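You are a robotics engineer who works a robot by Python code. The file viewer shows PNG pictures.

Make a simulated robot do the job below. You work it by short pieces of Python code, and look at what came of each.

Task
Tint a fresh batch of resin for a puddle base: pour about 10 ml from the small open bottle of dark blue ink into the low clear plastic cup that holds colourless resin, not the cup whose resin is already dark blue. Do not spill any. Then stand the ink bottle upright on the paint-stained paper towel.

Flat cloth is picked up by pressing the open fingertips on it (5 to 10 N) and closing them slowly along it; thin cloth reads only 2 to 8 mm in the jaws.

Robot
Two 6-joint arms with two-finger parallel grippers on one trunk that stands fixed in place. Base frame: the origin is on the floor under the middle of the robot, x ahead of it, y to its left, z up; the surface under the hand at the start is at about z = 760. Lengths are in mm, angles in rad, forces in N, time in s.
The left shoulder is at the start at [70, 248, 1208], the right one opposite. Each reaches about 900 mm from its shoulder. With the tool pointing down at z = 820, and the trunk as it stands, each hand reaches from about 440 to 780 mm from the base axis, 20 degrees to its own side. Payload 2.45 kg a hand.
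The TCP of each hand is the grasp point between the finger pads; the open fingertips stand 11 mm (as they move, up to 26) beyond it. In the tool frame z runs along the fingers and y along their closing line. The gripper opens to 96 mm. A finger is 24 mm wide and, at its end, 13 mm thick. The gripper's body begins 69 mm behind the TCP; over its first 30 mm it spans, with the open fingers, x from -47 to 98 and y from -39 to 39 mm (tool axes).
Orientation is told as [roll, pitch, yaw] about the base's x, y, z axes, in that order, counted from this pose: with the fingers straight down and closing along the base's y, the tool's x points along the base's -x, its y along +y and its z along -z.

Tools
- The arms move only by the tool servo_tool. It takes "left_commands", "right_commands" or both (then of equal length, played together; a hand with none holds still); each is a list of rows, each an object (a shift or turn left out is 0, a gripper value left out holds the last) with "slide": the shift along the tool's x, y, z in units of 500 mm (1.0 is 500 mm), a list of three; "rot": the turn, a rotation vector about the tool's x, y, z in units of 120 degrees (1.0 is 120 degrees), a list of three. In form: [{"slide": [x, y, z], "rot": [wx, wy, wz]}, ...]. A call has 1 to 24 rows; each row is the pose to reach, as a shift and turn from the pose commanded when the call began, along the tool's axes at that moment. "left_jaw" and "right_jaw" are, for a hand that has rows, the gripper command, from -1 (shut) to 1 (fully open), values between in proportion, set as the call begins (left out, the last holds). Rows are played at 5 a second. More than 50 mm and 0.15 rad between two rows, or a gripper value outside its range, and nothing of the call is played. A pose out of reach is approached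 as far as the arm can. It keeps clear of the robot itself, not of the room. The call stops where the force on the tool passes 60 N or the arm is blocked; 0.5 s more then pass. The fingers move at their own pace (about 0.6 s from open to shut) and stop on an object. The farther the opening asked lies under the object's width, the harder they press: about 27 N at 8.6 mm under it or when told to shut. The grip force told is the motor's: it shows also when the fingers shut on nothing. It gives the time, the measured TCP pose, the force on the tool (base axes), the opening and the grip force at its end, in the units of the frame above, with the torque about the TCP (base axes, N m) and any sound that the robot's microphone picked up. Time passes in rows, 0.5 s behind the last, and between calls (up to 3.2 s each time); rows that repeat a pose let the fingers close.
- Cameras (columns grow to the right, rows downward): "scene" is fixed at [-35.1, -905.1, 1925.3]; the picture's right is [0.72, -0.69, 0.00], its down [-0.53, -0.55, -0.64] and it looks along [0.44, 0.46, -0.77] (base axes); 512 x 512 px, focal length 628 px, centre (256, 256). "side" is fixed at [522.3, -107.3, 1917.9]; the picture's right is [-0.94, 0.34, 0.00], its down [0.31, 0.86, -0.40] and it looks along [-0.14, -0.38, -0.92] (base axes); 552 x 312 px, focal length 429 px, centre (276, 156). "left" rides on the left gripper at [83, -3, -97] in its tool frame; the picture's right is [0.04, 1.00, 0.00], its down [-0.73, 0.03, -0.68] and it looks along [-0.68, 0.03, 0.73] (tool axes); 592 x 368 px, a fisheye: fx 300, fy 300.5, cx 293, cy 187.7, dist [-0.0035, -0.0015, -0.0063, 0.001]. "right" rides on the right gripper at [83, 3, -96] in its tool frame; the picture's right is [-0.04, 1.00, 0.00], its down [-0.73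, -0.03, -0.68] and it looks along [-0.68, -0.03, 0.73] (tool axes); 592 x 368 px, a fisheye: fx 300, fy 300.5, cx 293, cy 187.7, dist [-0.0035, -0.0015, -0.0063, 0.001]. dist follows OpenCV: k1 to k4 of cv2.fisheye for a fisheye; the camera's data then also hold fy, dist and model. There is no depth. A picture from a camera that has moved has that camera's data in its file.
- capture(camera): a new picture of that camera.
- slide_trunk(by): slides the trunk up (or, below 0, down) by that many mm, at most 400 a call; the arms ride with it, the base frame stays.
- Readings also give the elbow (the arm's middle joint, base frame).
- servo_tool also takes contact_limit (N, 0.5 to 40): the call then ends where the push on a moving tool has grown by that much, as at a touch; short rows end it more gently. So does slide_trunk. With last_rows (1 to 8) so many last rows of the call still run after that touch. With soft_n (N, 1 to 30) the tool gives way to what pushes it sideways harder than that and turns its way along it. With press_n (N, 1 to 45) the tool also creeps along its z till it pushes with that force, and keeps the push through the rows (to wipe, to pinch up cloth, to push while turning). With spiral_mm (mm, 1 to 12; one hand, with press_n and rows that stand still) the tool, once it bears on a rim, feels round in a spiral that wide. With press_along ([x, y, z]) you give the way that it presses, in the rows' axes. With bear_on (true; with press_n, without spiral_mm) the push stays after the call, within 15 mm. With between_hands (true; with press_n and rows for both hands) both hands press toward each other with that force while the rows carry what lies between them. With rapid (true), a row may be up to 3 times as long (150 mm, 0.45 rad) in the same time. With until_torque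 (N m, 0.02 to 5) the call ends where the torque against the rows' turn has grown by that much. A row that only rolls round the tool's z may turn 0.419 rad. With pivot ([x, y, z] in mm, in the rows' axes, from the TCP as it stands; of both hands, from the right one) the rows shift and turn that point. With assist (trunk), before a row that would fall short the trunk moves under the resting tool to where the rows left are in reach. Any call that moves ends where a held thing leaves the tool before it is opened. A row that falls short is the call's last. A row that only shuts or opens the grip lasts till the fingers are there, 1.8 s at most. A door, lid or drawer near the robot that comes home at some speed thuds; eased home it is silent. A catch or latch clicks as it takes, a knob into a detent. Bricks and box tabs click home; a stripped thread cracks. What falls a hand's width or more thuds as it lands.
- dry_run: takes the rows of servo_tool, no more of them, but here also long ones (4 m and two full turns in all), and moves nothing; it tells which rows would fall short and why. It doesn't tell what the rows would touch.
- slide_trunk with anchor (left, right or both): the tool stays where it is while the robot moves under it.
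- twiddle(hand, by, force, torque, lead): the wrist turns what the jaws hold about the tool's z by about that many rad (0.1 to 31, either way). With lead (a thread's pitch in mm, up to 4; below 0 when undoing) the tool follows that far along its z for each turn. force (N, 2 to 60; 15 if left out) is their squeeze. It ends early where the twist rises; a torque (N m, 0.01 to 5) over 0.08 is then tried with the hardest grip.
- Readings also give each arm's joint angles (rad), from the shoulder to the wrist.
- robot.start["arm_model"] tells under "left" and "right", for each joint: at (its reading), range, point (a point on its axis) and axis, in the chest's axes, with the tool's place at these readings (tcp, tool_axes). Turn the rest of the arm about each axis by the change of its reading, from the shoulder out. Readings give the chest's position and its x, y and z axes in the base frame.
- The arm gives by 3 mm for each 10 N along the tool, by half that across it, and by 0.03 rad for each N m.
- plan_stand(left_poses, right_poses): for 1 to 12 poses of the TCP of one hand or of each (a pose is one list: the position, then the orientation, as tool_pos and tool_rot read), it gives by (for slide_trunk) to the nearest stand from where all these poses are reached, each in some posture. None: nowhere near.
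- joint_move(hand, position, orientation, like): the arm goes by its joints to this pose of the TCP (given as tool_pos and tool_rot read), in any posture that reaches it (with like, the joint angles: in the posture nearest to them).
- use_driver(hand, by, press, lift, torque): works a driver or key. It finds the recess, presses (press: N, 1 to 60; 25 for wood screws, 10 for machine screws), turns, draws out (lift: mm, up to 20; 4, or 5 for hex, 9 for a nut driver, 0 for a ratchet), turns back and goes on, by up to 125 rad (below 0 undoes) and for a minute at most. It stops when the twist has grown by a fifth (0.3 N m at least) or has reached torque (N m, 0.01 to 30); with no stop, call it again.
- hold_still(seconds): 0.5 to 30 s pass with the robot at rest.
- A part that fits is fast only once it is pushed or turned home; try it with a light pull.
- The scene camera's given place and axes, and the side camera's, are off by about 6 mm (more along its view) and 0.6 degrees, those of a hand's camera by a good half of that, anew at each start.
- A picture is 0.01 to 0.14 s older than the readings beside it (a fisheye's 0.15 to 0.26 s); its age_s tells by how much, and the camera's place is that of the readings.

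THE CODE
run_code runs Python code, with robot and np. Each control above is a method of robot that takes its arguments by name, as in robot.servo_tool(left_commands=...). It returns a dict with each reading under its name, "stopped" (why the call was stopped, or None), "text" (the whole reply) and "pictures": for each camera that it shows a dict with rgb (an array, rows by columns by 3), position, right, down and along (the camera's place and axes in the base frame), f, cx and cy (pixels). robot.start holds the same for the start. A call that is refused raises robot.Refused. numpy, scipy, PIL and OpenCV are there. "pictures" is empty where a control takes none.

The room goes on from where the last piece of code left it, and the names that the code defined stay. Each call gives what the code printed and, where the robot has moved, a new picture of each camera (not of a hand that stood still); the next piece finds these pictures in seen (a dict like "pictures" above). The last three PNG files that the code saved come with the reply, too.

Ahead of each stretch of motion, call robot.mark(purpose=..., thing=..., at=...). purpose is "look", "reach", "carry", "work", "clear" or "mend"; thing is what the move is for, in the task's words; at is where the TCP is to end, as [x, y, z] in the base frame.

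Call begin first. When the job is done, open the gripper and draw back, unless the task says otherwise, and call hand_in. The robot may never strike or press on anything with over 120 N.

Request:
begin()

```text
The code runs in /workdir/runs/start0.
time_s: 0.0
left_tool_pos: [680.2, 247.4, 1096.2]
left_tool_rot: [-0.001, 0.001, -0.001]
left_wrist_force: [0.4, -0.7, 0.4]
left_wrist_torque: [0.02, 0.0, 0.01]
left_opening: 96.2
left_finger_force: 0.1
left_joint angles: [2.241, 0.0, 0.0, 1.14, 0.0, -1.1, -0.002]
left_elbow: [387.4, 249.9, 1416.7]
right_tool_pos: [421.7, -437.1, 1111.9]
right_tool_rot: [0.001, 0.001, -0.001]
right_wrist_force: [0.6, 0.4, -0.5]
right_wrist_torque: [0.01, -0.03, 0.03]
right_opening: 95.9
right_finger_force: 0.0
right_joint angles: [2.958, 0.82, 0.0, 2.063, -0.96, -1.07, 0.403]
right_elbow: [145.4, -525.0, 1456.0]
trunk travel left (down, up): [-692.0, 148.0]
chest position: [4.9, -1.7, 1207.3]
chest axes: [[1.0, 0.0, -0.0037], [0.0, 1.0, 0.0012], [0.0037, -0.0012, 1.0]]
at 0 s; pictures: scene, right, left, side
```

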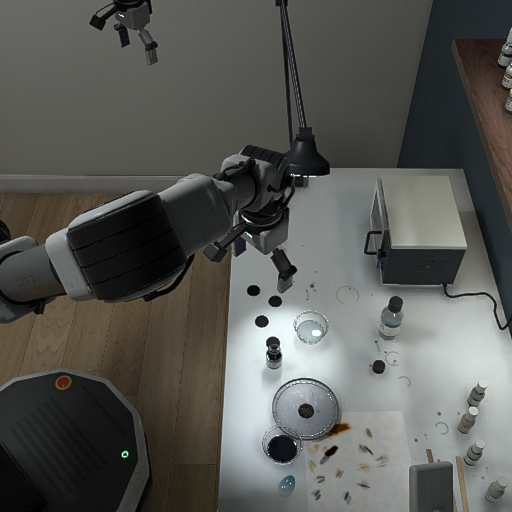

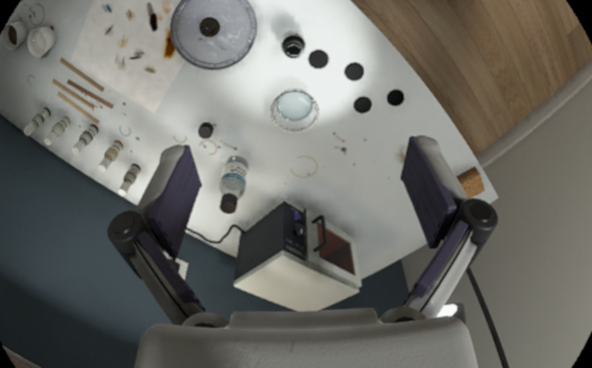

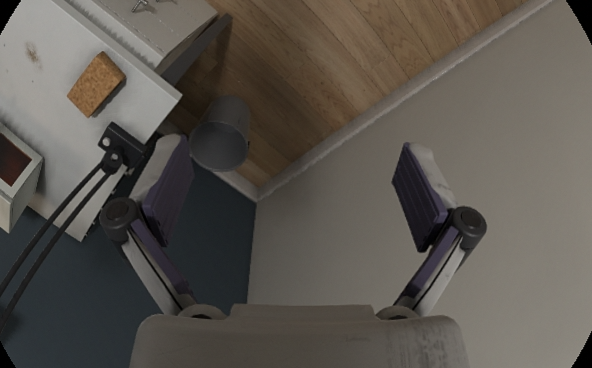

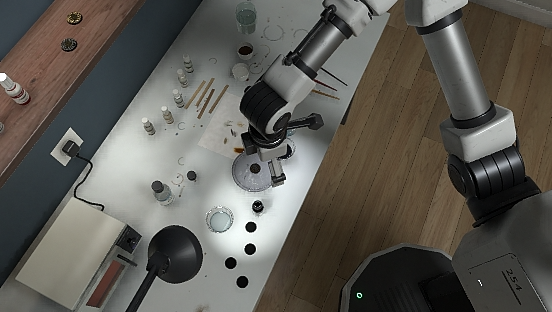

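```python
import cv2, json
from PIL import Image
S=robot.start
print(S.keys())
for k,p in S['pictures'].items():
    print(k,{a:(b if a!='rgb' else b.shape) for a,b in p.items()})
print(json.dumps(S['arm_model'],default=lambda o:o.tolist()))
def crop(p,box,scale,name):
    im=Image.fromarray(np.asarray(p['rgb']).astype(np.uint8)).crop(box)
    im=im.resize((im.width*scale,im.height*scale),Image.BICUBIC); im.save(name)
crop(S['pictures']['scene'],(220,270,440,512),4,'a.png')
crop(S['pictures']['right'],(130,0,410,220),4,'b.png')
crop(S['pictures']['side'],(130,80,330,300),4,'c.png')
```

```text
dict_keys(['stopped', 'text', 'time_s', 'left_tool_pos', 'left_tool_rot', 'left_wrist_force', 'left_wrist_torque', 'left_opening', 'left_finger_force', 'left_joint angles', 'left_elbow', 'right_tool_pos', 'right_tool_rot', 'right_wrist_force', 'right_wrist_torque', 'right_opening', 'right_finger_force', 'right_joint angles', 'right_elbow', 'trunk travel left (down, up)', 'chest position', 'chest axes', 'pictures', 'arm_model'])
scene {'position': array([ -35.1, -905.1, 1925.3]), 'right': array([ 0.7201, -0.6938,  0.    ]), 'down': array([-0.5329, -0.5531, -0.6404]), 'along': array([ 0.4443,  0.4612, -0.768 ]), 'f': 627.7, 'cx': 256.0, 'cy': 256.0, 'age_s': 0.082, 'rgb': (512, 512, 3)}
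right {'position': array([ 339.3, -433.8, 1209. ]), 'right': array([0.0394, 0.9992, 0.0016]), 'down': array([ 0.7345, -0.0301,  0.6778]), 'along': array([ 0.6773, -0.0255, -0.7351]), 'f': 300.0, 'cx': 293.0, 'cy': 187.7, 'fy': 300.5, 'dist': array([-0.0035, -0.0015, -0.0063,  0.001 ]), 'model': 'fisheye', 'age_s': 0.191, 'rgb': (368, 592, 3)}
left {'position': array([ 597.6,  242.1, 1192.3]), 'right': array([-3.980e-02,  9.992e-01, -3.000e-04]), 'down': array([0.7346, 0.0295, 0.6778]), 'along': array([ 0.6773,  0.0268, -0.7353]), 'f': 300.0, 'cx': 293.0, 'cy': 187.7, 'fy': 300.5, 'dist': array([-0.0035, -0.0015, -0.0063,  0.001 ]), 'model': 'fisheye', 'age_s': 0.208, 'rgb': (368, 592, 3)}
side {'position': array([ 522.3, -107.3, 1917.9]), 'right': array([-0.9394,  0.3427,  0.    ]), 'down': array([ 0.3139,  0.8604, -0.4015]), 'along': array([-0.1376, -0.3772, -0.9159]), 'f': 428.6, 'cx': 276.0, 'cy': 156.0, 'age_s': 0.053, 'rgb': (312, 552, 3)}
{"left": {"at": [2.24188, 0.0007, 0.0, 1.13935, 0.0007, -1.09973, -0.00122], "range": [[-1.15192, 2.96706], [-0.40143, 2.56563], [0.0, 0.0], [0.03491, 2.51327], [-2.86234, 2.86234], [-2.00713, 2.00713], [-3.00197, 3.00197]], "point": [[65.5, 177.4, 0.3], [65.5, 249.7, 0.2], [153.6, 249.8, 70.6], [378.3, 250.2, 210.8], [481.2, 250.2, 193.8], [670.4, 250.1, 99.0], [670.8, 250.0, 44.0]], "axis": [[0.0, -1.0, 0.0012], [-0.6247, 0.0009, 0.7808], [0.0, 0.0, 0.0], [-0.0005, 1.0, -0.0016], [-0.894, 0.0003, 0.4481], [0.0008, -1.0, 0.0023], [-0.0065, 0.0022, 1.0]], "slides": [false, false, false, false, false, false, false], "tcp": [671.8, 249.7, -107.6], "tool_axes": [[-1.0, 0.0004, -0.0065], [0.0004, 1.0, -0.0022], [0.0065, -0.0022, -1.0]]}, "right": {"at": [2.95763, 0.82013, 0.0, 2.0628, -0.95941, -1.06971, 0.40387], "range": [[-1.15192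, 2.96706], [-0.40143, 2.56563], [0.0, 0.0], [0.03491, 2.51327], [-2.86234, 2.86234], [-2.00713, 2.00713], [-3.00197, 3.00197]], "point": [[65.5, -174.5, 0.7], [65.5, -246.8, 0.8], [79.3, -329.1, 76.5], [142.0, -521.3, 247.8], [240.3, -506.9, 216.1], [411.6, -433.9, 115.5], [411.9, -433.9, 60.5]], "axis": [[0.0, -1.0, 0.0012], [0.9838, -0.0002, -0.1793], [0.0, 0.0, 0.0], [0.1311, 0.683, 0.7185], [0.8093, 0.3449, -0.4755], [0.3936, -0.9193, 0.0031], [0.0063, -0.0007, -1.0]], "slides": [false, false, false, false, false, false, false], "tcp": [412.9, -434.0, -91.1], "tool_axes": [[-1.0, -0.0006, -0.0063], [-0.0006, 1.0, -0.0007], [0.0063, -0.0007, -1.0]]}}
at 0 s; pictures: a.png, b.png, c.png
```

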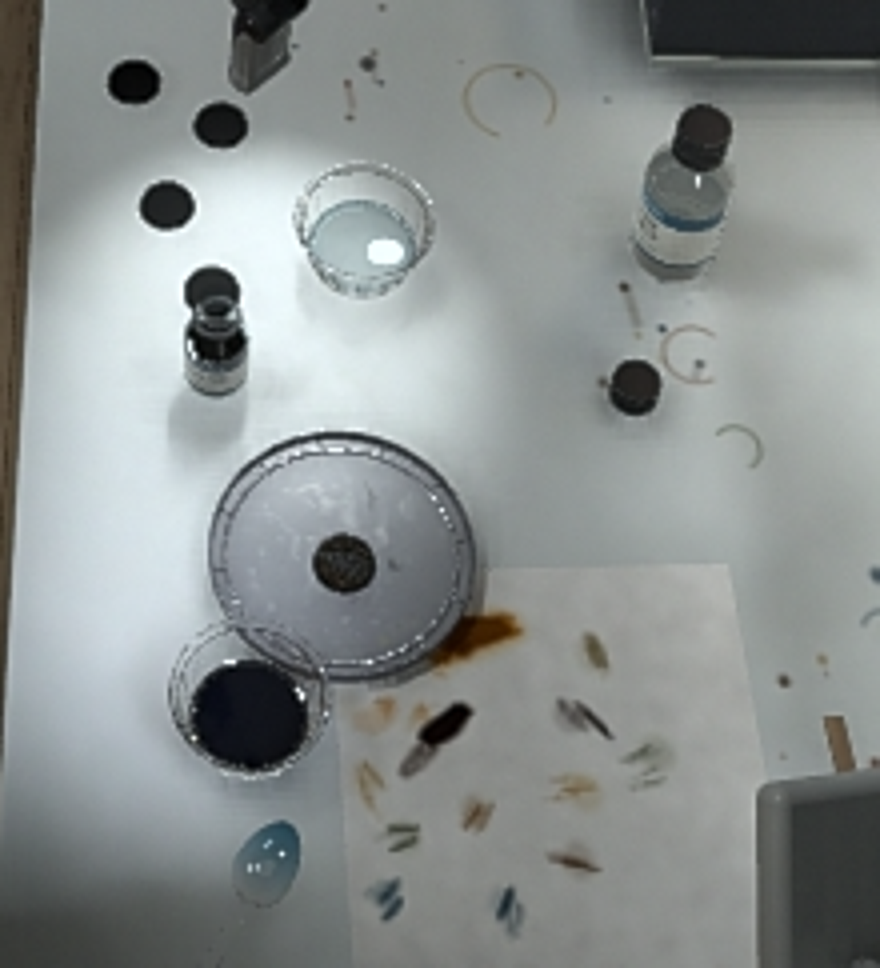

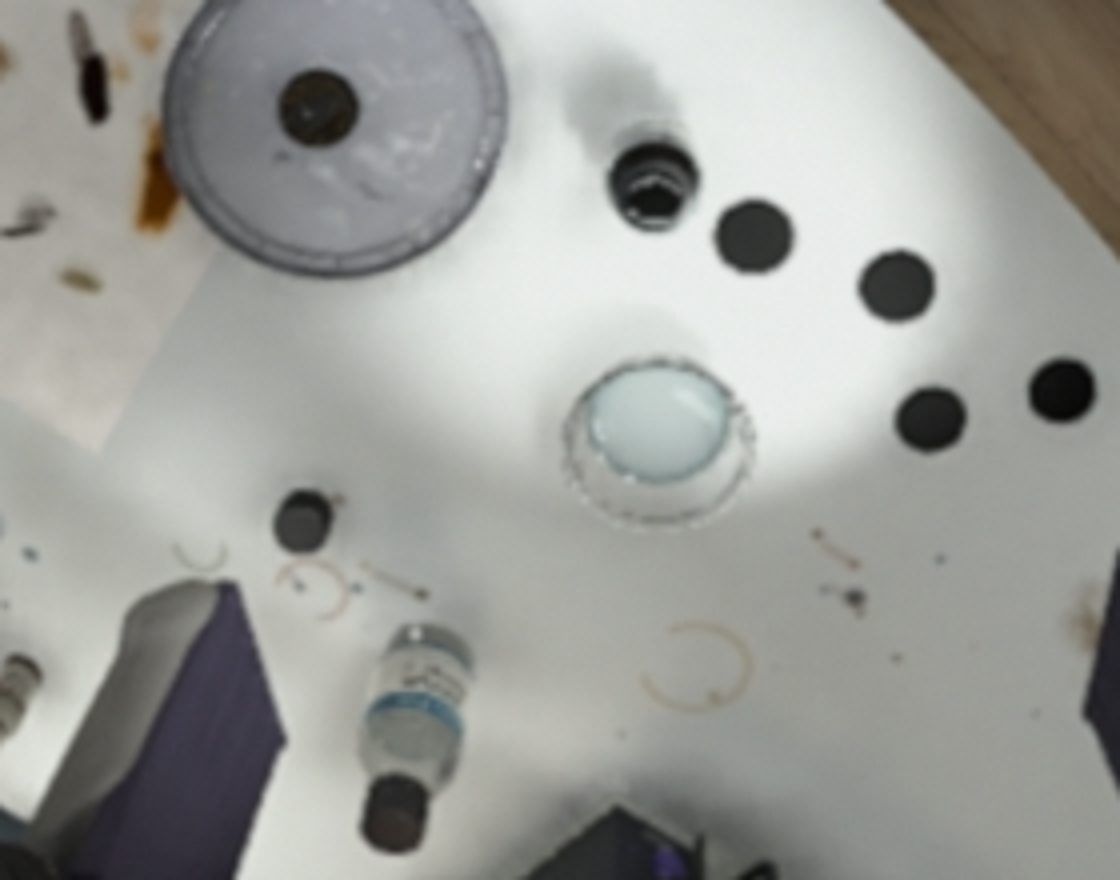

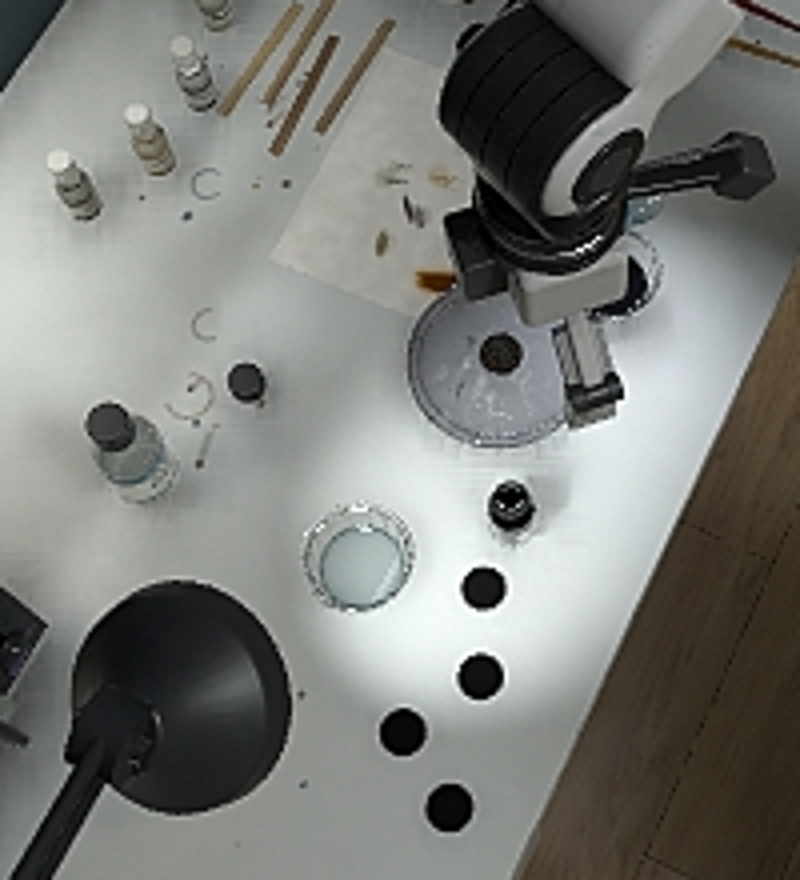

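```python
from scipy.spatial.transform import Rotation as Rot
from scipy.optimize import least_squares
def ray(p,u,v):
    if p.get('model')=='fisheye':
        K=np.array([[p['f'],0,p['cx']],[0,p['fy'],p['cy']],[0,0,1.]])
        x,y=cv2.fisheye.undistortPoints(np.array([[[u,v]]],float),K,np.array(p['dist'],float))[0,0]
    else:
        x=(u-p['cx'])/p['f']; y=(v-p['cy'])/p['f']
    d=x*np.array(p['right'])+y*np.array(p['down'])+np.array(p['along'])
    return np.array(p['position'],float),d/np.linalg.norm(d)
def onz(p,u,v,z):
    o,d=ray(p,u,v); return o+d*(z-o[2])/d[2]
def proj(p,X):
    X=np.atleast_2d(X)-np.array(p['position'])
    x=X@np.array(p['right']);y=X@np.array(p['down']);z=X@np.array(p['along'])
    if p.get('model')=='fisheye':
        r=np.hypot(x,y);th=np.arctan2(r,z);k=p['dist']
        td=th*(1+k[0]*th**2+k[1]*th**4+k[2]*th**6+k[3]*th**8)
        return np.c_[p['cx']+p['f']*td*x/np.maximum(r,1e-9),p['cy']+p['fy']*td*y/np.maximum(r,1e-9)]
    return np.c_[p['cx']+p['f']*x/z,p['cy']+p['f']*y/z]
def tri(obs):
    A=np.zeros((3,3));b=np.zeros(3);rs=[]
    for p,u,v in obs:
        o,d=ray(p,u,v);M=np.eye(3)-np.outer(d,d);A+=M;b+=M@o;rs.append((o,M))
    X=np.linalg.solve(A,b)
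    return X.round(1),[round(float(np.linalg.norm(M@(X-o))),1) for o,M in rs]
def avg(cam,n=8):
    ims=[]
    for i in range(n):
        r=robot.capture(camera=cam); p=r['pictures'][cam]; ims.append(np.asarray(p['rgb'],float))
    p=dict(p); p['rgb']=np.mean(ims,0); return p
P0={c:avg(c) for c in ['scene','side','right']}
def crop(p,box,scale,name,gamma=1.0):
    a=np.asarray(p['rgb'],float)
    a=255*(a/255)**gamma
    im=Image.fromarray(a.clip(0,255).astype(np.uint8)).crop(box)
    im=im.resize((int(im.width*scale),int(im.height*scale)),Image.BICUBIC); im.save(name)
crop(P0['scene'],(250,300,340,380),12,'a.png',0.8)
crop(P0['right'],(255,20,345,140),9,'b.png',0.8)
crop(P0['side'],(195,190,275,245),14,'c.png',0.8)
```

```text
at 0 s; pictures: a.png, b.png, c.png
```

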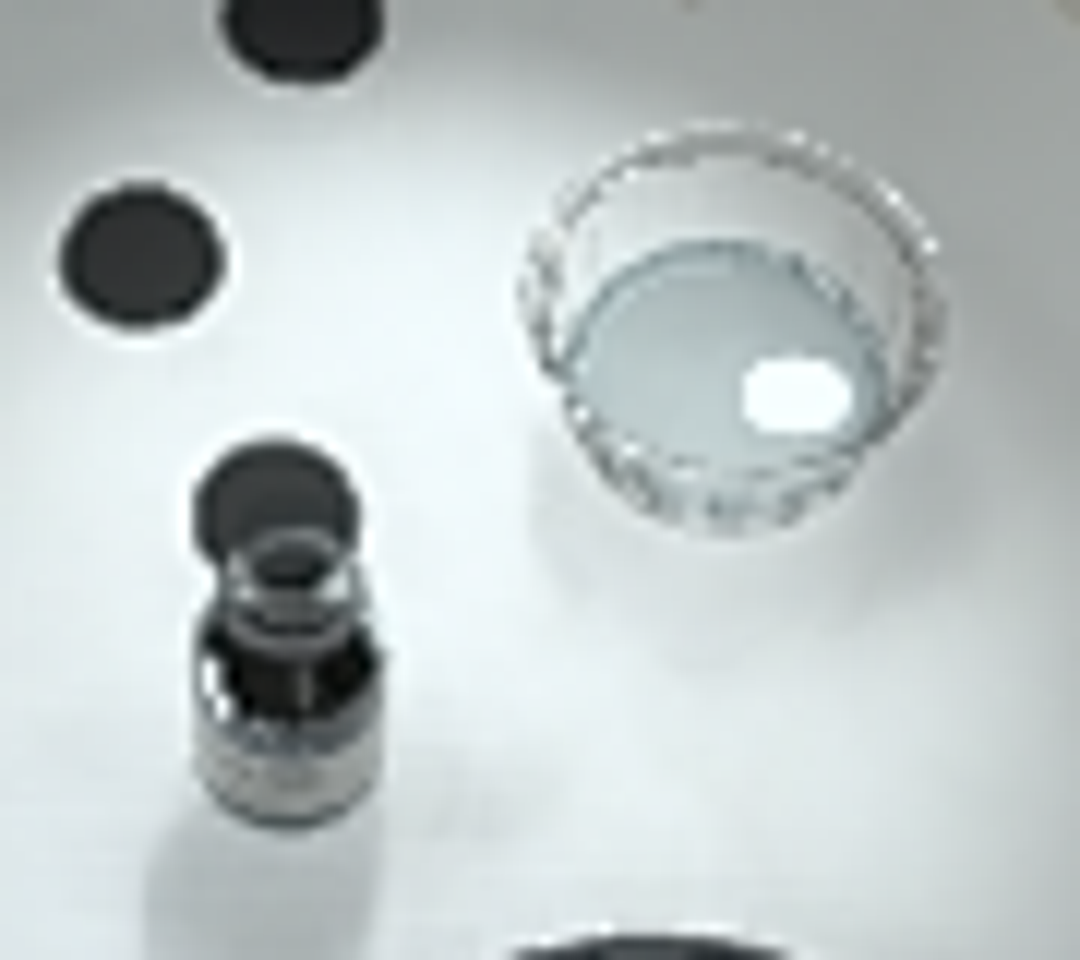

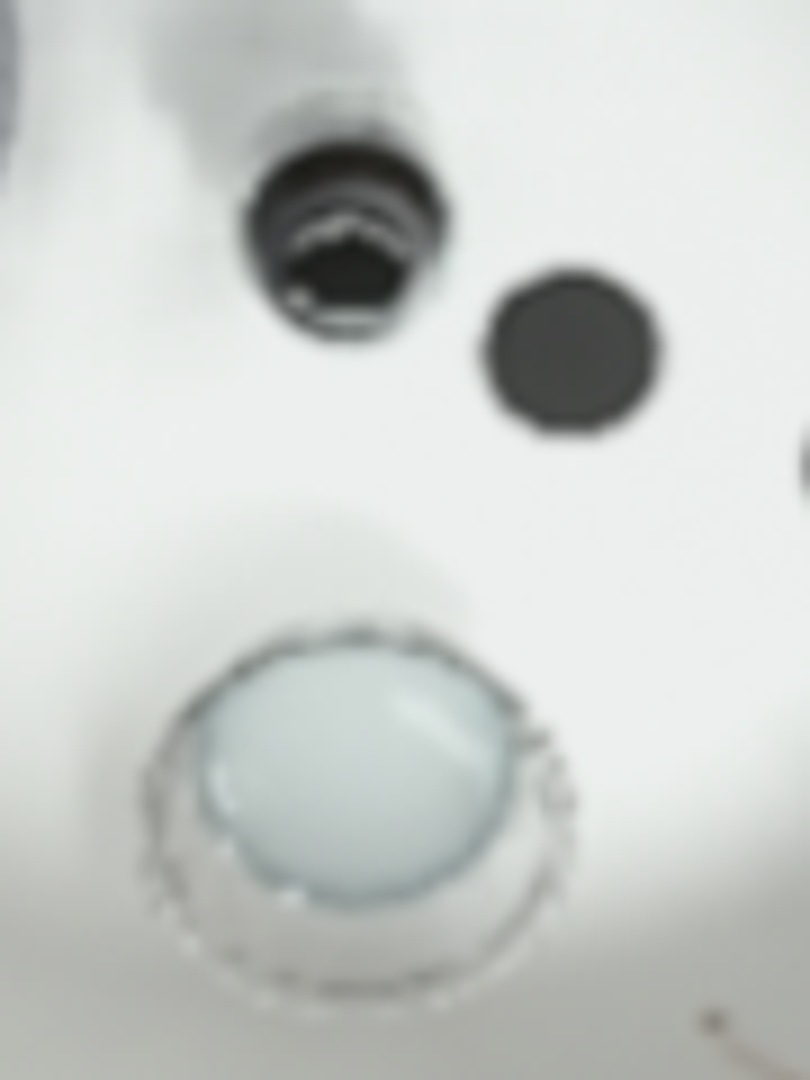

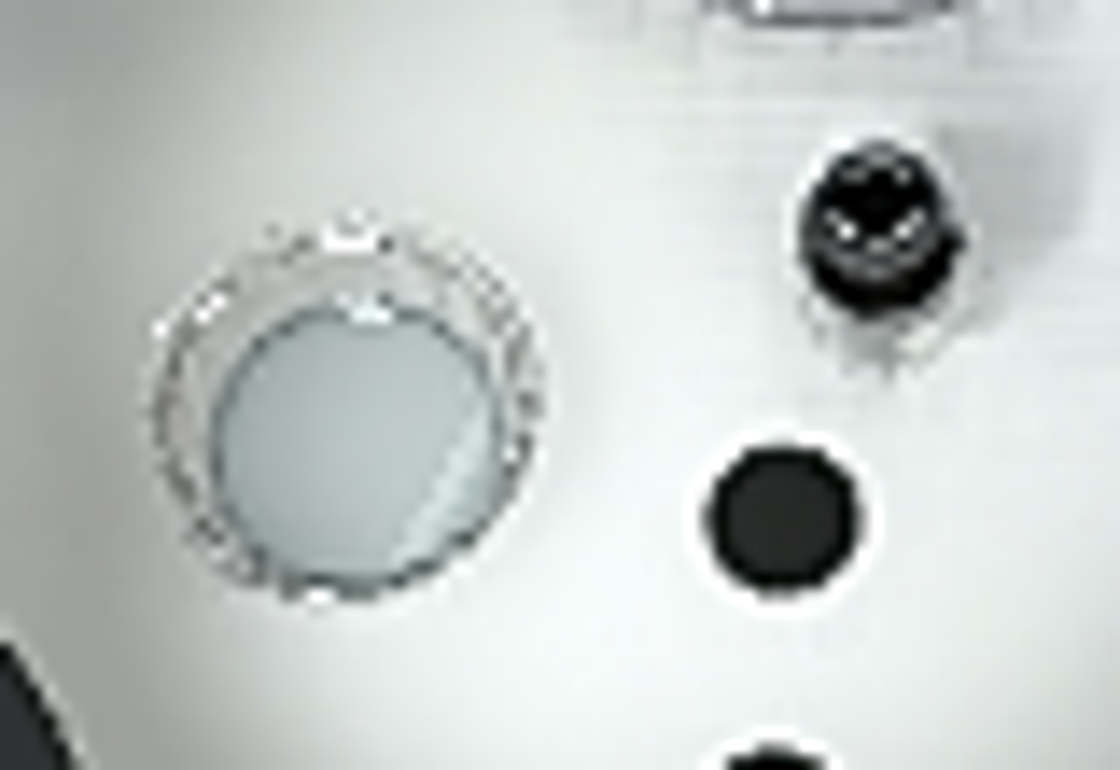

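```python
def blob(p,u,v,r=12,frac=0.5):
    g=np.asarray(p['rgb'],float).mean(2)
    u0,v0=int(u-r),int(v-r)
    w=g[v0:v0+2*r+1,u0:u0+2*r+1]
    w2=cv2.resize(w,None,fx=8,fy=8,interpolation=cv2.INTER_CUBIC)
    lo=g[int(v),int(u)];hi=np.percentile(w,80)
    m=(w2<lo+(hi-lo)*frac).astype(np.uint8)
    n,lab=cv2.connectedComponents(m)
    l=lab[int((v-v0)*8),int((u-u0)*8)]
    ys,xs=np.nonzero(lab==l)
    return u0+(xs.mean()+.5)/8,v0+(ys.mean()+.5)/8,np.sqrt(len(xs)/np.pi)/8
sc,sd,rt=P0['scene'],P0['side'],P0['right']
D={}
D['d2']=[blob(sc,261.7,321.3),blob(sd,250,249),blob(rt,354,71.5)]
D['d3']=[blob(sc,275.2,301.2),blob(sd,230.6,263),blob(rt,362.7,105)]
D['d4']=[blob(sc,253.5,290.5),blob(sd,242.4,282),blob(rt,395.5,97.5)]
D['cap']=[blob(sc,378.7,366.7),blob(sd,191.5,175.7),blob(rt,205.7,130.3)]
D['mid']=[blob(sc,306,410.7),blob(sd,255,168.4),blob(rt,209.7,27)]
for k,v in D.items():
    print(k,np.round(v,2).tolist(),tri([(p,a[0],a[1]) for p,a in zip([sc,sd,rt],v)]),[onz(p,a[0],a[1],762).round(1) for p,a in zip([sc,sd,rt],v)])
print('d1',tri([(sc,250+276/12,300+513/12),(sd,195+782/14,190+520/14),(rt,255+572/9,20+352/9)]))
print('mouth',tri([(sc,250+293/12,300+570/12),(sd,195+877/14,190+197/14),(rt,255+346/9,20+278/9)]))
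print('cup rim',tri([(sc,250+735/12,300+305/12),(sd,195+348/14,190+415/14),(rt,255+358/9,20+820/9)]))
print('cup liq',tri([(sc,250+725/12,300+378/12),(sd,195+358/14,190+447/14),(rt,255+358/9,20+768/9)]))
print('bottle base', onz(sc,250+288/12,300+755/12,760))
print('lamp', tri([(sc,305,135),(sd,158,262)]),tri([(sc,305,165),(sd,175,254)]))
for u,v in [(402,411),(304,413),(308,511),(411,465)]:
    print('towel',onz(sc,u,v,760).round())
for u,v in [(232,260),(220,480),(465,169),(511,330)]:
    print('edge',onz(sc,u,v,760).round())
print('blue cup',onz(sc,282,446,790).round(),'lid',onz(sc,306,409,770).round(),'big bottle',onz(sc,388,333,760).round(), tri([(sc,396,302),(sd,157.5,185.5),(rt,228.5,207)]))
crop(sc,(0,0,512,512),2,'a.png',0.7)
crop(sd,(0,0,552,312),2.5,'b.png',0.7)
crop(rt,(0,0,592,368),2.5,'c.png',0.7)
```

```text
d2 [[261.75, 321.45, 6.48], [250.19, 249.28, 5.77], [354.46, 71.62, 9.31]] (array([ 509.4, -348.8,  765.6]), [6.6, 1.7, 5.8]) [array([ 515.8, -351.6,  762. ]), array([ 507.6, -349.9,  762. ]), array([ 507.7, -343.1,  762. ])]
d3 [[275.27, 301.36, 6.33], [230.77, 263.17, 5.9], [362.87, 105.01, 8.51]] (array([ 569.2, -331.2,  766. ]), [6.7, 1.7, 6.3]) [array([ 576.2, -333.7,  762. ]), array([ 567.8, -332.8,  762. ]), array([ 567.9, -324.9,  762. ])]
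d4 [[253.55, 290.64, 6.03], [242.41, 282.01, 5.99], [395.64, 97.79, 8.26]] (array([ 554.7, -275.2,  766.2]), [6.6, 1.0, 6.3]) [array([ 561.6, -277.5,  762. ]), array([ 554. , -276.2,  762. ]), array([ 552.9, -268.6,  762. ])]
cap [[378.51, 367.04, 6.94], [192.05, 176.08, 5.15], [206.39, 130.1, 8.13]] (array([ 602.6, -602.2,  768.8]), [6.9, 5.4, 6.2]) [array([ 612.5, -604.2,  762. ]), array([ 597.9, -606.9,  762. ]), array([ 605.5, -598.1,  762. ])]
mid [[306.24, 411.16, 7.8], [255.19, 168.52, 5.39], [209.47, 27.22, 10.04]] (array([ 423.6, -564.5,  765. ]), [6.2, 4.3, 4.9]) [array([ 429.8, -567.3,  762. ]), array([ 419.1, -566.7,  762. ]), array([ 423.3, -560.3,  762. ])]
d1 (array([ 488.6, -405.1,  765.1]), [6.4, 2.1, 5.8])
mouth (array([ 454.6, -441.8,  827.6]), [6.1, 2.8, 5.1])
cup rim (array([ 562.5, -444.7,  796.3]), [7.5, 3.5, 6.3])
cup liq (array([ 563.1, -444.7,  773.3]), [6.7, 3.4, 6.0])
bottle base [ 462.04102566 -443.94559264  760.        ]
lamp (array([ 671.4, -300.3, 1167.4]), [2.7, 2.7]) (array([ 651.1, -319. , 1116.2]), [6.1, 6.1])
towel [ 569. -700.  760.]
towel [ 424. -566.  760.]
towel [ 291. -702.  760.]
towel [ 493. -780.  760.]
edge [ 589. -174.  760.]
edge [ 214. -550.  760.]
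edge [1265. -379.  760.]
edge [ 896. -747.  760.]
blue cup [ 334. -592.  790.] lid [ 430. -566.  770.] big bottle [ 695. -564.  760.] (array([ 685.8, -559.6,  877.5]), [7.0, 5.7, 7.4])
at 0 s; pictures: a.png, b.png, c.png
```

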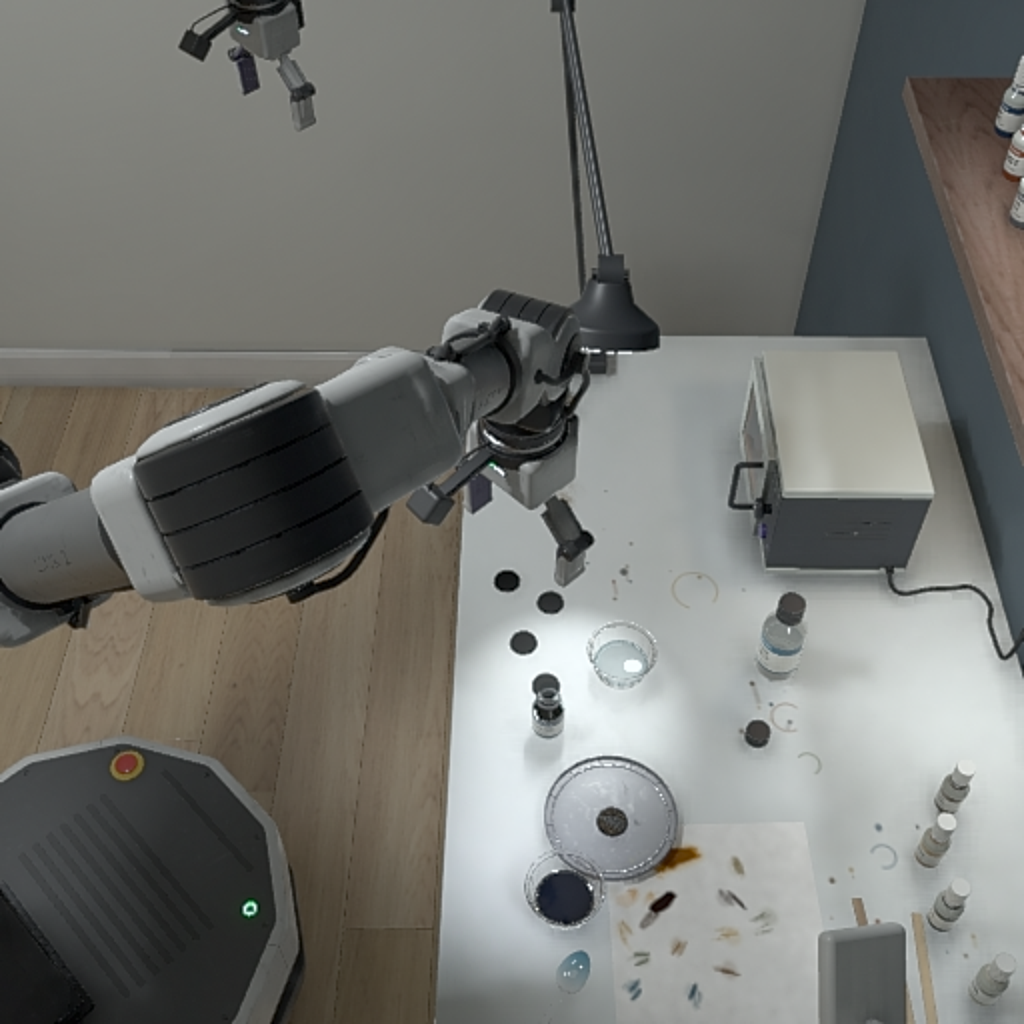

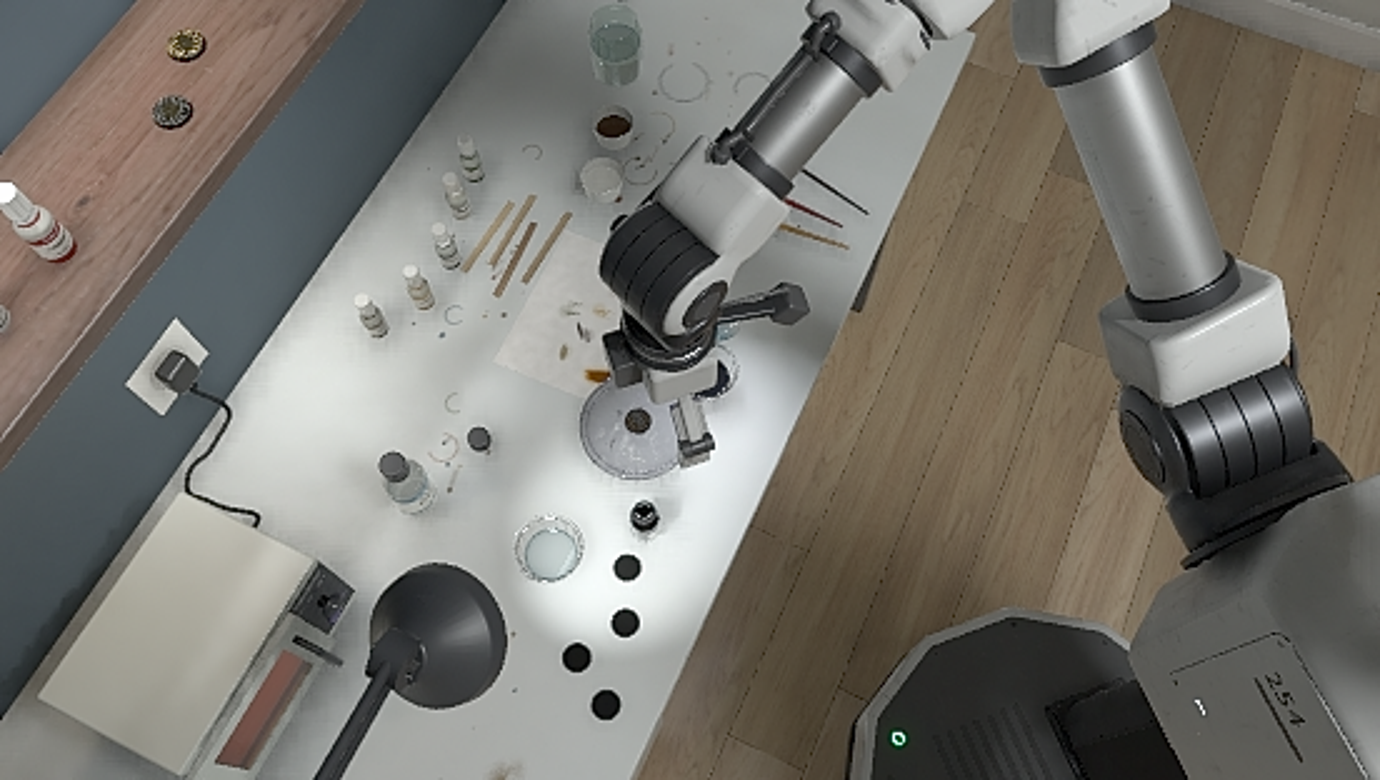

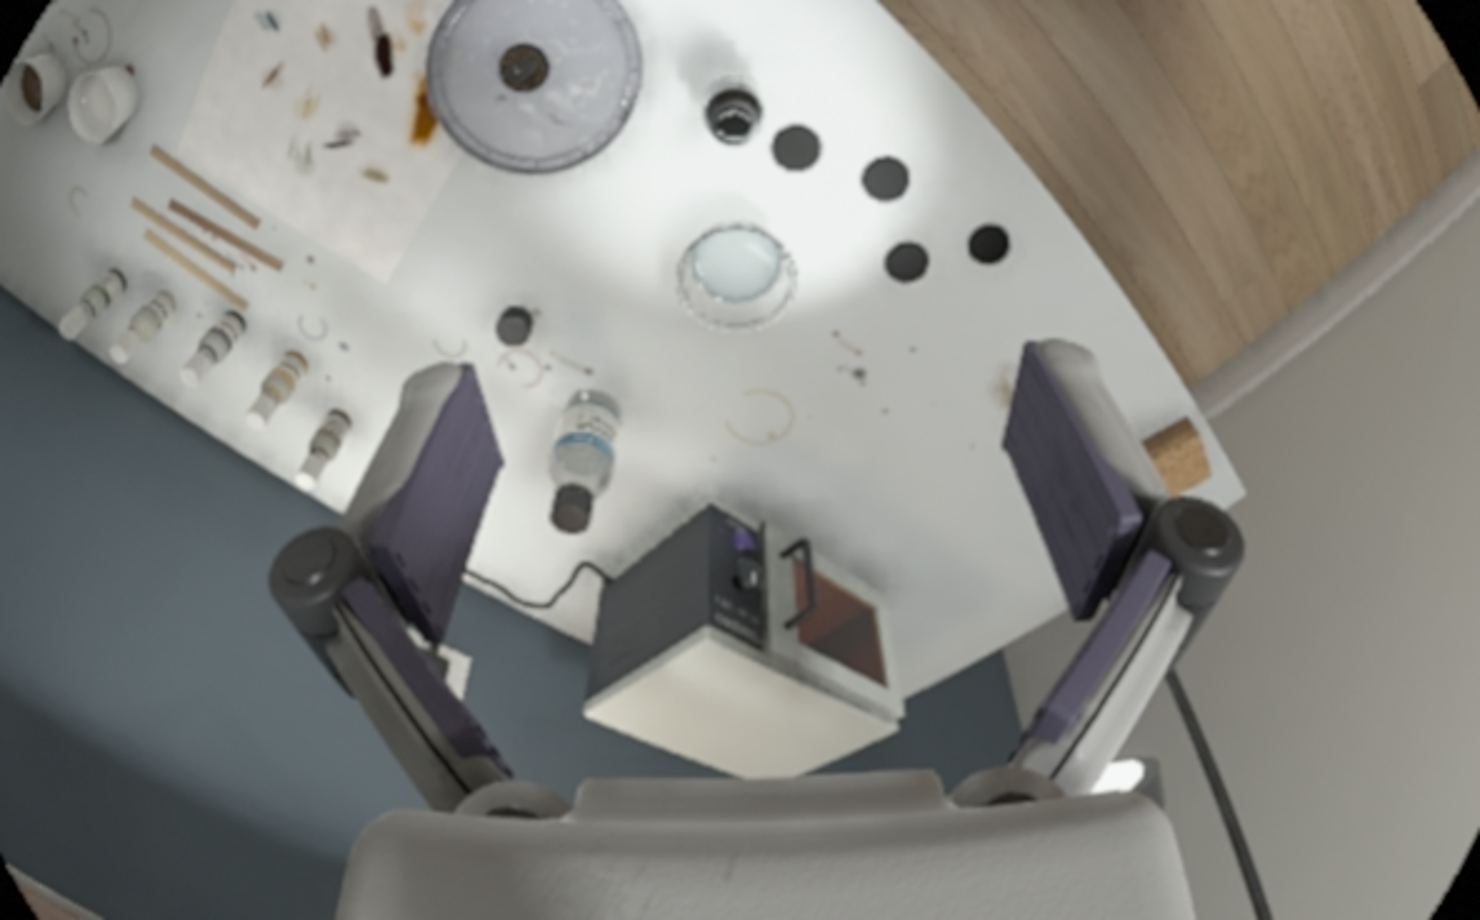

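```python
R0=np.diag([-1.,1,-1])
def rpy2R(r): return Rot.from_euler('xyz',r).as_matrix()@R0
def R2rpy(R): return Rot.from_matrix(R@R0.T).as_euler('xyz')
AM=S['arm_model']['right']
q0=np.array(AM['at']);PT=np.array(AM['point']);AX=np.array(AM['axis']);RG=np.array(AM['range'])
CH=np.array(S['chest position']);CA=np.array(S['chest axes']).T
TA=np.array(AM['tool_axes']).T
def fk(q,dz=0):
    R=np.eye(3);t=np.zeros(3);pts=[]
    for i in range(7):
        pts.append(R@PT[i]+t)
        if i==2: continue
        Ri=Rot.from_rotvec(AX[i]/np.linalg.norm(AX[i])*(q[i]-q0[i])).as_matrix()
        t=t+R@(PT[i]-Ri@PT[i]);R=R@Ri
    c=CH+[0,0,dz]
    return CA@(R@np.array(AM['tcp'])+t)+c,CA@R@TA,np.array(pts)@CA.T+c
print(fk(q0)[:2])
IDX=[0,1,3,4,5,6]
def ik(p,R,qi,dz=0):
    def f(x):
        q=np.zeros(7);q[IDX]=x;a,b,_=fk(q,dz)
        return np.r_[(a-p)/200,Rot.from_matrix(b@R.T).as_rotvec()]
    s=least_squares(f,np.array(qi)[IDX]);q=np.zeros(7);q[IDX]=s.x
    return q,np.linalg.norm(s.fun)
def graspR(az,a):
    az=np.radians(az);a=np.radians(a)
    h=np.array([np.cos(az),np.sin(az),0]);Z=np.array([0,0,1.])
    z=h*np.cos(a)-Z*np.sin(a);x=h*np.sin(a)+Z*np.cos(a)
    return np.c_[x,np.cross(z,x),z]
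def interp(p0,Ra,p1,Rb,s):
    return p0+(p1-p0)*s,Rot.from_rotvec(Rot.from_matrix(Rb@Ra.T).as_rotvec()*s).as_matrix()@Ra
np.set_printoptions(suppress=True,precision=3,linewidth=170)
ps=np.array(S['right_tool_pos']);Rs=rpy2R(S['right_tool_rot'])
lamp=np.array([655,-315,1125.])
def segd(P,a,b):
    t=np.clip((P-a)@(b-a)/((b-a)@(b-a)),0,1);return np.linalg.norm(a+t*(b-a)-P)
for az in [-100,-90,-75,-60]:
    Rg=graspR(az,30);pg=np.array([455,-438,790.])
    side=np.array([-np.sin(np.radians(az)),np.cos(np.radians(az)),0])
    sg=np.sign(Rg[:,1]@side)
    way=[('pre',pg-80*Rg[:,2],Rg),('g',pg,Rg)]
    for ph in [50,110]:
        Rp=Rg@Rot.from_rotvec([0,0,sg*np.radians(ph)]).as_matrix()
        u=Rp@Rg.T@[0,0,1]
        way.append(('p%d'%ph,np.array([555,-440,835])-38*u,Rp))
    way+= [('up',np.array([520,-440,850.]),Rg),('put',np.array([460,-705,790.]),Rg)]
    q=q0.copy();p,R=ps,Rs
    print('az',az,sg)
    for n,p1,R1 in way:
        for s in np.linspace(0,1,9)[1:]:
            q,e=ik(*interp(p,R,p1,R1,s),q)
        p,R=p1,R1;pts=fk(q)[2]
        print(n,q.round(2),round(e,3),'elbow',pts[3].round(),'wrist',pts[5].round(),'lamp',round(segd(lamp,pts[3],pts[5])))
```

```text
(array([ 417.46293, -435.59068, 1114.15147]), array([[-1.00002331e+00, -6.02590000e-04,  2.60000000e-03],
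       [-5.92440000e-04,  1.00000084e+00,  5.00000000e-04],
       [-2.60072000e-03,  5.02220000e-04, -1.00002415e+00]]))
az -100 -1.0
pre [ 1.74 -0.15  0.    1.66 -1.2  -1.05 -0.1 ] 0.0 elbow [ 442. -194. 1241.] wrist [ 498. -194.  933.] lamp 224
g [ 1.64  0.03  0.    1.62 -1.42 -1.05 -0.03] 0.0 elbow [ 447. -261. 1204.] wrist [ 486. -262.  893.] lamp 204
p50 [ 1.64  0.04  0.    1.37 -1.29 -1.11 -1.17] 0.0 elbow [ 447. -262. 1202.] wrist [ 560. -265.  910.] lamp 174
p110 [ 1.72  0.07  0.    1.47 -1.34 -1.1  -2.2 ] 0.0 elbow [ 446. -276. 1233.] wrist [ 552. -280.  939.] lamp 164
up [ 1.76  0.04  0.    1.51 -1.3  -1.1  -0.27] 0.0 elbow [ 445. -262. 1248.] wrist [ 551. -264.  953.] lamp 164
put [ 1.58  0.59  0.    1.25 -1.78 -0.95 -0.37] 0.0 elbow [ 383. -457. 1178.] wrist [ 491. -529.  893.] lamp 292
az -90 -1.0
pre [ 1.76 -0.18  0.    1.81 -1.43 -1.01  0.06] 0.0 elbow [ 440. -182. 1246.] wrist [ 455. -190.  933.] lamp 246
g [ 1.65  0.03  0.    1.72 -1.64 -1.05  0.09] 0.0 elbow [ 447. -260. 1206.] wrist [ 455. -259.  893.] lamp 213
p50 [ 1.67  0.04  0.    1.5  -1.52 -1.05 -1.07] 0.0 elbow [ 447. -265. 1212.] wrist [ 530. -267.  910.] lamp 184
p110 [ 1.74  0.09  0.    1.58 -1.57 -1.06 -2.1 ] 0.0 elbow [ 445. -281. 1241.] wrist [ 524. -283.  939.] lamp 177
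up [ 1.78  0.03  0.    1.64 -1.52 -1.06 -0.17] 0.0 elbow [ 444. -261. 1257.] wrist [ 520. -261.  953.] lamp 181
put [ 1.61  0.64  0.    1.37 -2.07 -0.94 -0.25] 0.0 elbow [ 374. -472. 1189.] wrist [ 460. -526.  893.] lamp 309
az -75 -1.0
pre [ 1.75 -0.19  0.    2.01 -1.81 -1.06  0.31] 0.0 elbow [ 440. -179. 1242.] wrist [ 391. -198.  933.] lamp 265
g [ 1.64  0.05  0.    1.86 -1.99 -1.13  0.23] 0.0 elbow [ 447. -268. 1204.] wrist [ 409. -265.  893.] lamp 221
p50 [ 1.69  0.08  0.    1.66 -1.9  -1.05 -0.91] 0.0 elbow [ 446. -279. 1221.] wrist [ 486. -279.  910.] lamp 198
p110 [ 1.76  0.13  0.    1.73 -1.94 -1.06 -1.97] 0.0 elbow [ 442. -299. 1248.] wrist [ 485. -296.  939.] lamp 195
up [ 1.81  0.06  0.    1.8  -1.88 -1.06 -0.  ] 0.0 elbow [ 443. -270. 1265.] wrist [ 474. -267.  953.] lamp 203
put [ 1.65  0.73  0.    1.51 -2.49 -0.98 -0.13] 0.0 elbow [ 353. -499. 1198.] wrist [ 414. -532.  893.] lamp 344
az -60 -1.0
pre [ 1.7  -0.11  0.    2.17 -2.17 -1.27  0.46] 0.0 elbow [ 445. -206. 1224.] wrist [ 331. -223.  933.] lamp 256
g [ 1.62  0.12  0.    1.98 -2.33 -1.28  0.29] 0.0 elbow [ 445. -295. 1196.] wrist [ 366. -283.  893.] lamp 223
p50 [ 1.7   0.16  0.    1.78 -2.28 -1.12 -0.81] 0.0 elbow [ 442. -308. 1223.] wrist [ 447. -303.  910.] lamp 211
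p110 [ 1.77  0.22  0.    1.83 -2.32 -1.12 -1.9 ] 0.0 elbow [ 436. -331. 1251.] wrist [ 450. -320.  939.] lamp 214
up [ 1.81  0.13  0.    1.94 -2.26 -1.15  0.1 ] 0.0 elbow [ 440. -295. 1266.] wrist [ 431. -285.  953.] lamp 220
put [ 1.67  0.85  0.    1.58 -2.89 -1.01 -0.1 ] 0.0 elbow [ 322. -530. 1202.] wrist [ 371. -550.  893.] lamp 388
at 0 s; pictures: none, as the robot has not moved
```

```python
cur={'p':ps.copy(),'R':Rs.copy()}
def rows_of(poses):
    p,R=cur['p'],cur['R']
    return [{'slide':(R.T@(a-p)/500).tolist(),'rot':(Rot.from_matrix(R.T@b).as_rotvec()/np.radians(120)).tolist()} for a,b in poses]
def brief(r):
    print({k:r[k] for k in ['stopped','time_s','right_tool_pos','right_tool_rot','right_wrist_force','right_wrist_torque','right_opening','right_finger_force','right_joint angles','chest position'] if k in r})
def play(poses,quiet=False,**kw):
    global last
    r=robot.servo_tool(right_commands=rows_of(poses),**kw);last=r
    if r['stopped']: cur['p'],cur['R']=np.array(r['right_tool_pos']),rpy2R(r['right_tool_rot'])
    else: cur['p'],cur['R']=np.array(poses[-1][0]),np.array(poses[-1][1])
    if not quiet: brief(r)
    return r
def ease(n): 
    s=np.linspace(0,1,n+1)[1:];return s*s*(3-2*s)
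AZ=-85;Rg=graspR(AZ,30);H=np.array([np.cos(np.radians(AZ)),np.sin(np.radians(AZ)),0]);Z=np.array([0,0,1.])
pg=np.array([454,-438,791.])
ppre=pg-90*H+25*Z
poses=[interp(ps,Rs,ppre,Rg,s) for s in ease(21)]
print(robot.dry_run(right_commands=rows_of(poses))['text'])
robot.mark(purpose='reach',thing='small open bottle of dark blue ink',at=pg.tolist())
r=play(poses);print(r['text']);print(ppre,R2rpy(Rg))
```

```text
every row is in reach
{'stopped': None, 'time_s': 5.3, 'right_tool_pos': [444.4, -347.9, 817.0], 'right_tool_rot': [0.0, 1.049, 1.655], 'right_wrist_force': [-0.7, -0.2, 0.6], 'right_wrist_torque': [-0.04, 0.02, -0.01], 'right_opening': 95.9, 'right_finger_force': 0.0, 'right_joint angles': [1.728, -0.257, 0.0, 1.862, -1.491, -0.993, 0.162], 'chest position': [5.0, 0.4, 1207.5]}
time_s: 5.3
left_tool_pos: [679.3, 249.6, 1096.0]
left_tool_rot: [-0.001, 0.001, -0.001]
left_wrist_force: [-0.1, 0.8, -1.2]
left_wrist_torque: [0.02, -0.02, -0.01]
left_opening: 96.2
left_finger_force: 0.0
left_joint angles: [2.244, 0.0, 0.0, 1.143, 0.0, -1.1, 0.0]
left_elbow: [383.1, 248.5, 1416.6]
right_tool_pos: [444.4, -347.9, 817.0]
right_tool_rot: [0.0, 1.049, 1.655]
right_wrist_force: [-0.7, -0.2, 0.6]
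right_wrist_torque: [-0.04, 0.02, -0.01]
right_opening: 95.9
right_finger_force: 0.0
right_joint angles: [1.728, -0.257, 0.0, 1.862, -1.491, -0.993, 0.162]
right_elbow: [432.9, -150.6, 1234.1]
right joints allow a turn about the tool's z of: [2.793, -3.142]
trunk travel left (down, up): [-692.0, 148.0]
chest position: [5.0, 0.4, 1207.5]
chest axes: [[1.0, 0.0, -0.0045], [0.0, 1.0, -0.0003], [0.0045, 0.0003, 1.0]]
[ 446.156 -348.342  816.   ] [-0.     1.047  1.658]
at 5 s; pictures: scene, right, side
```

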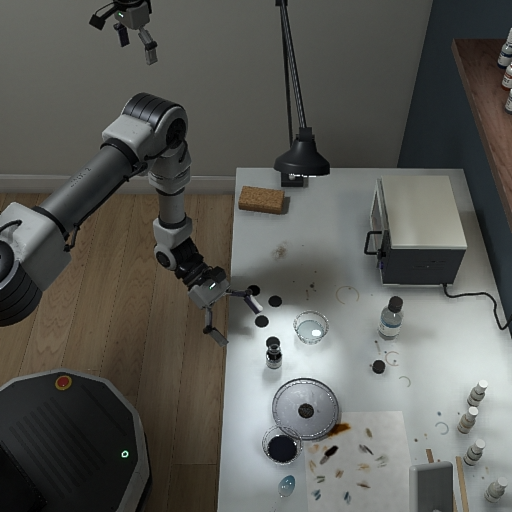

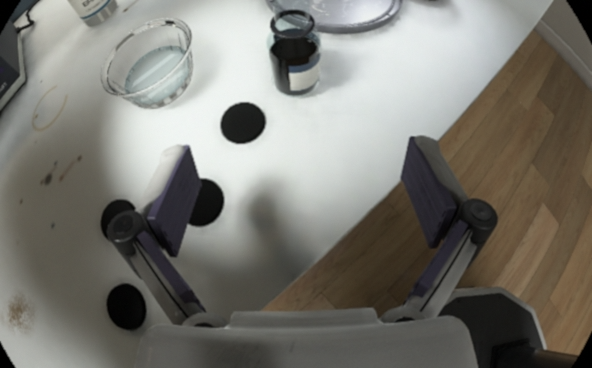

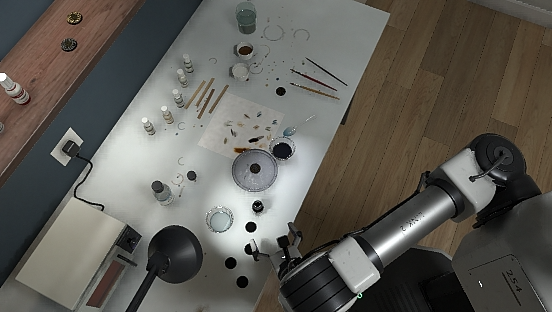

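```python
P1={c:avg(c,10) for c in ['scene','side','right']};T1=(np.array(last['right_tool_pos']),rpy2R(last['right_tool_rot']))
print({a:b for a,b in P1['right'].items() if a!='rgb'})
crop(P1['right'],(245,0,345,105),10,'a.png',0.6)
crop(P1['right'],(90,5,210,120),9,'b.png',1.3)
crop(P1['side'],(180,80,320,240),7,'c.png',1.0)
```

```text
{'position': array([ 437.4, -304.4,  936.3]), 'right': array([-0.997, -0.065, -0.036]), 'down': array([-0.052,  0.954, -0.295]), 'along': array([ 0.053, -0.293, -0.955]), 'f': 300.0, 'cx': 293.0, 'cy': 187.7, 'fy': 300.5, 'dist': array([-0.004, -0.002, -0.006,  0.001]), 'model': 'fisheye', 'age_s': 0.168}
at 5 s; pictures: a.png, b.png, c.png
```

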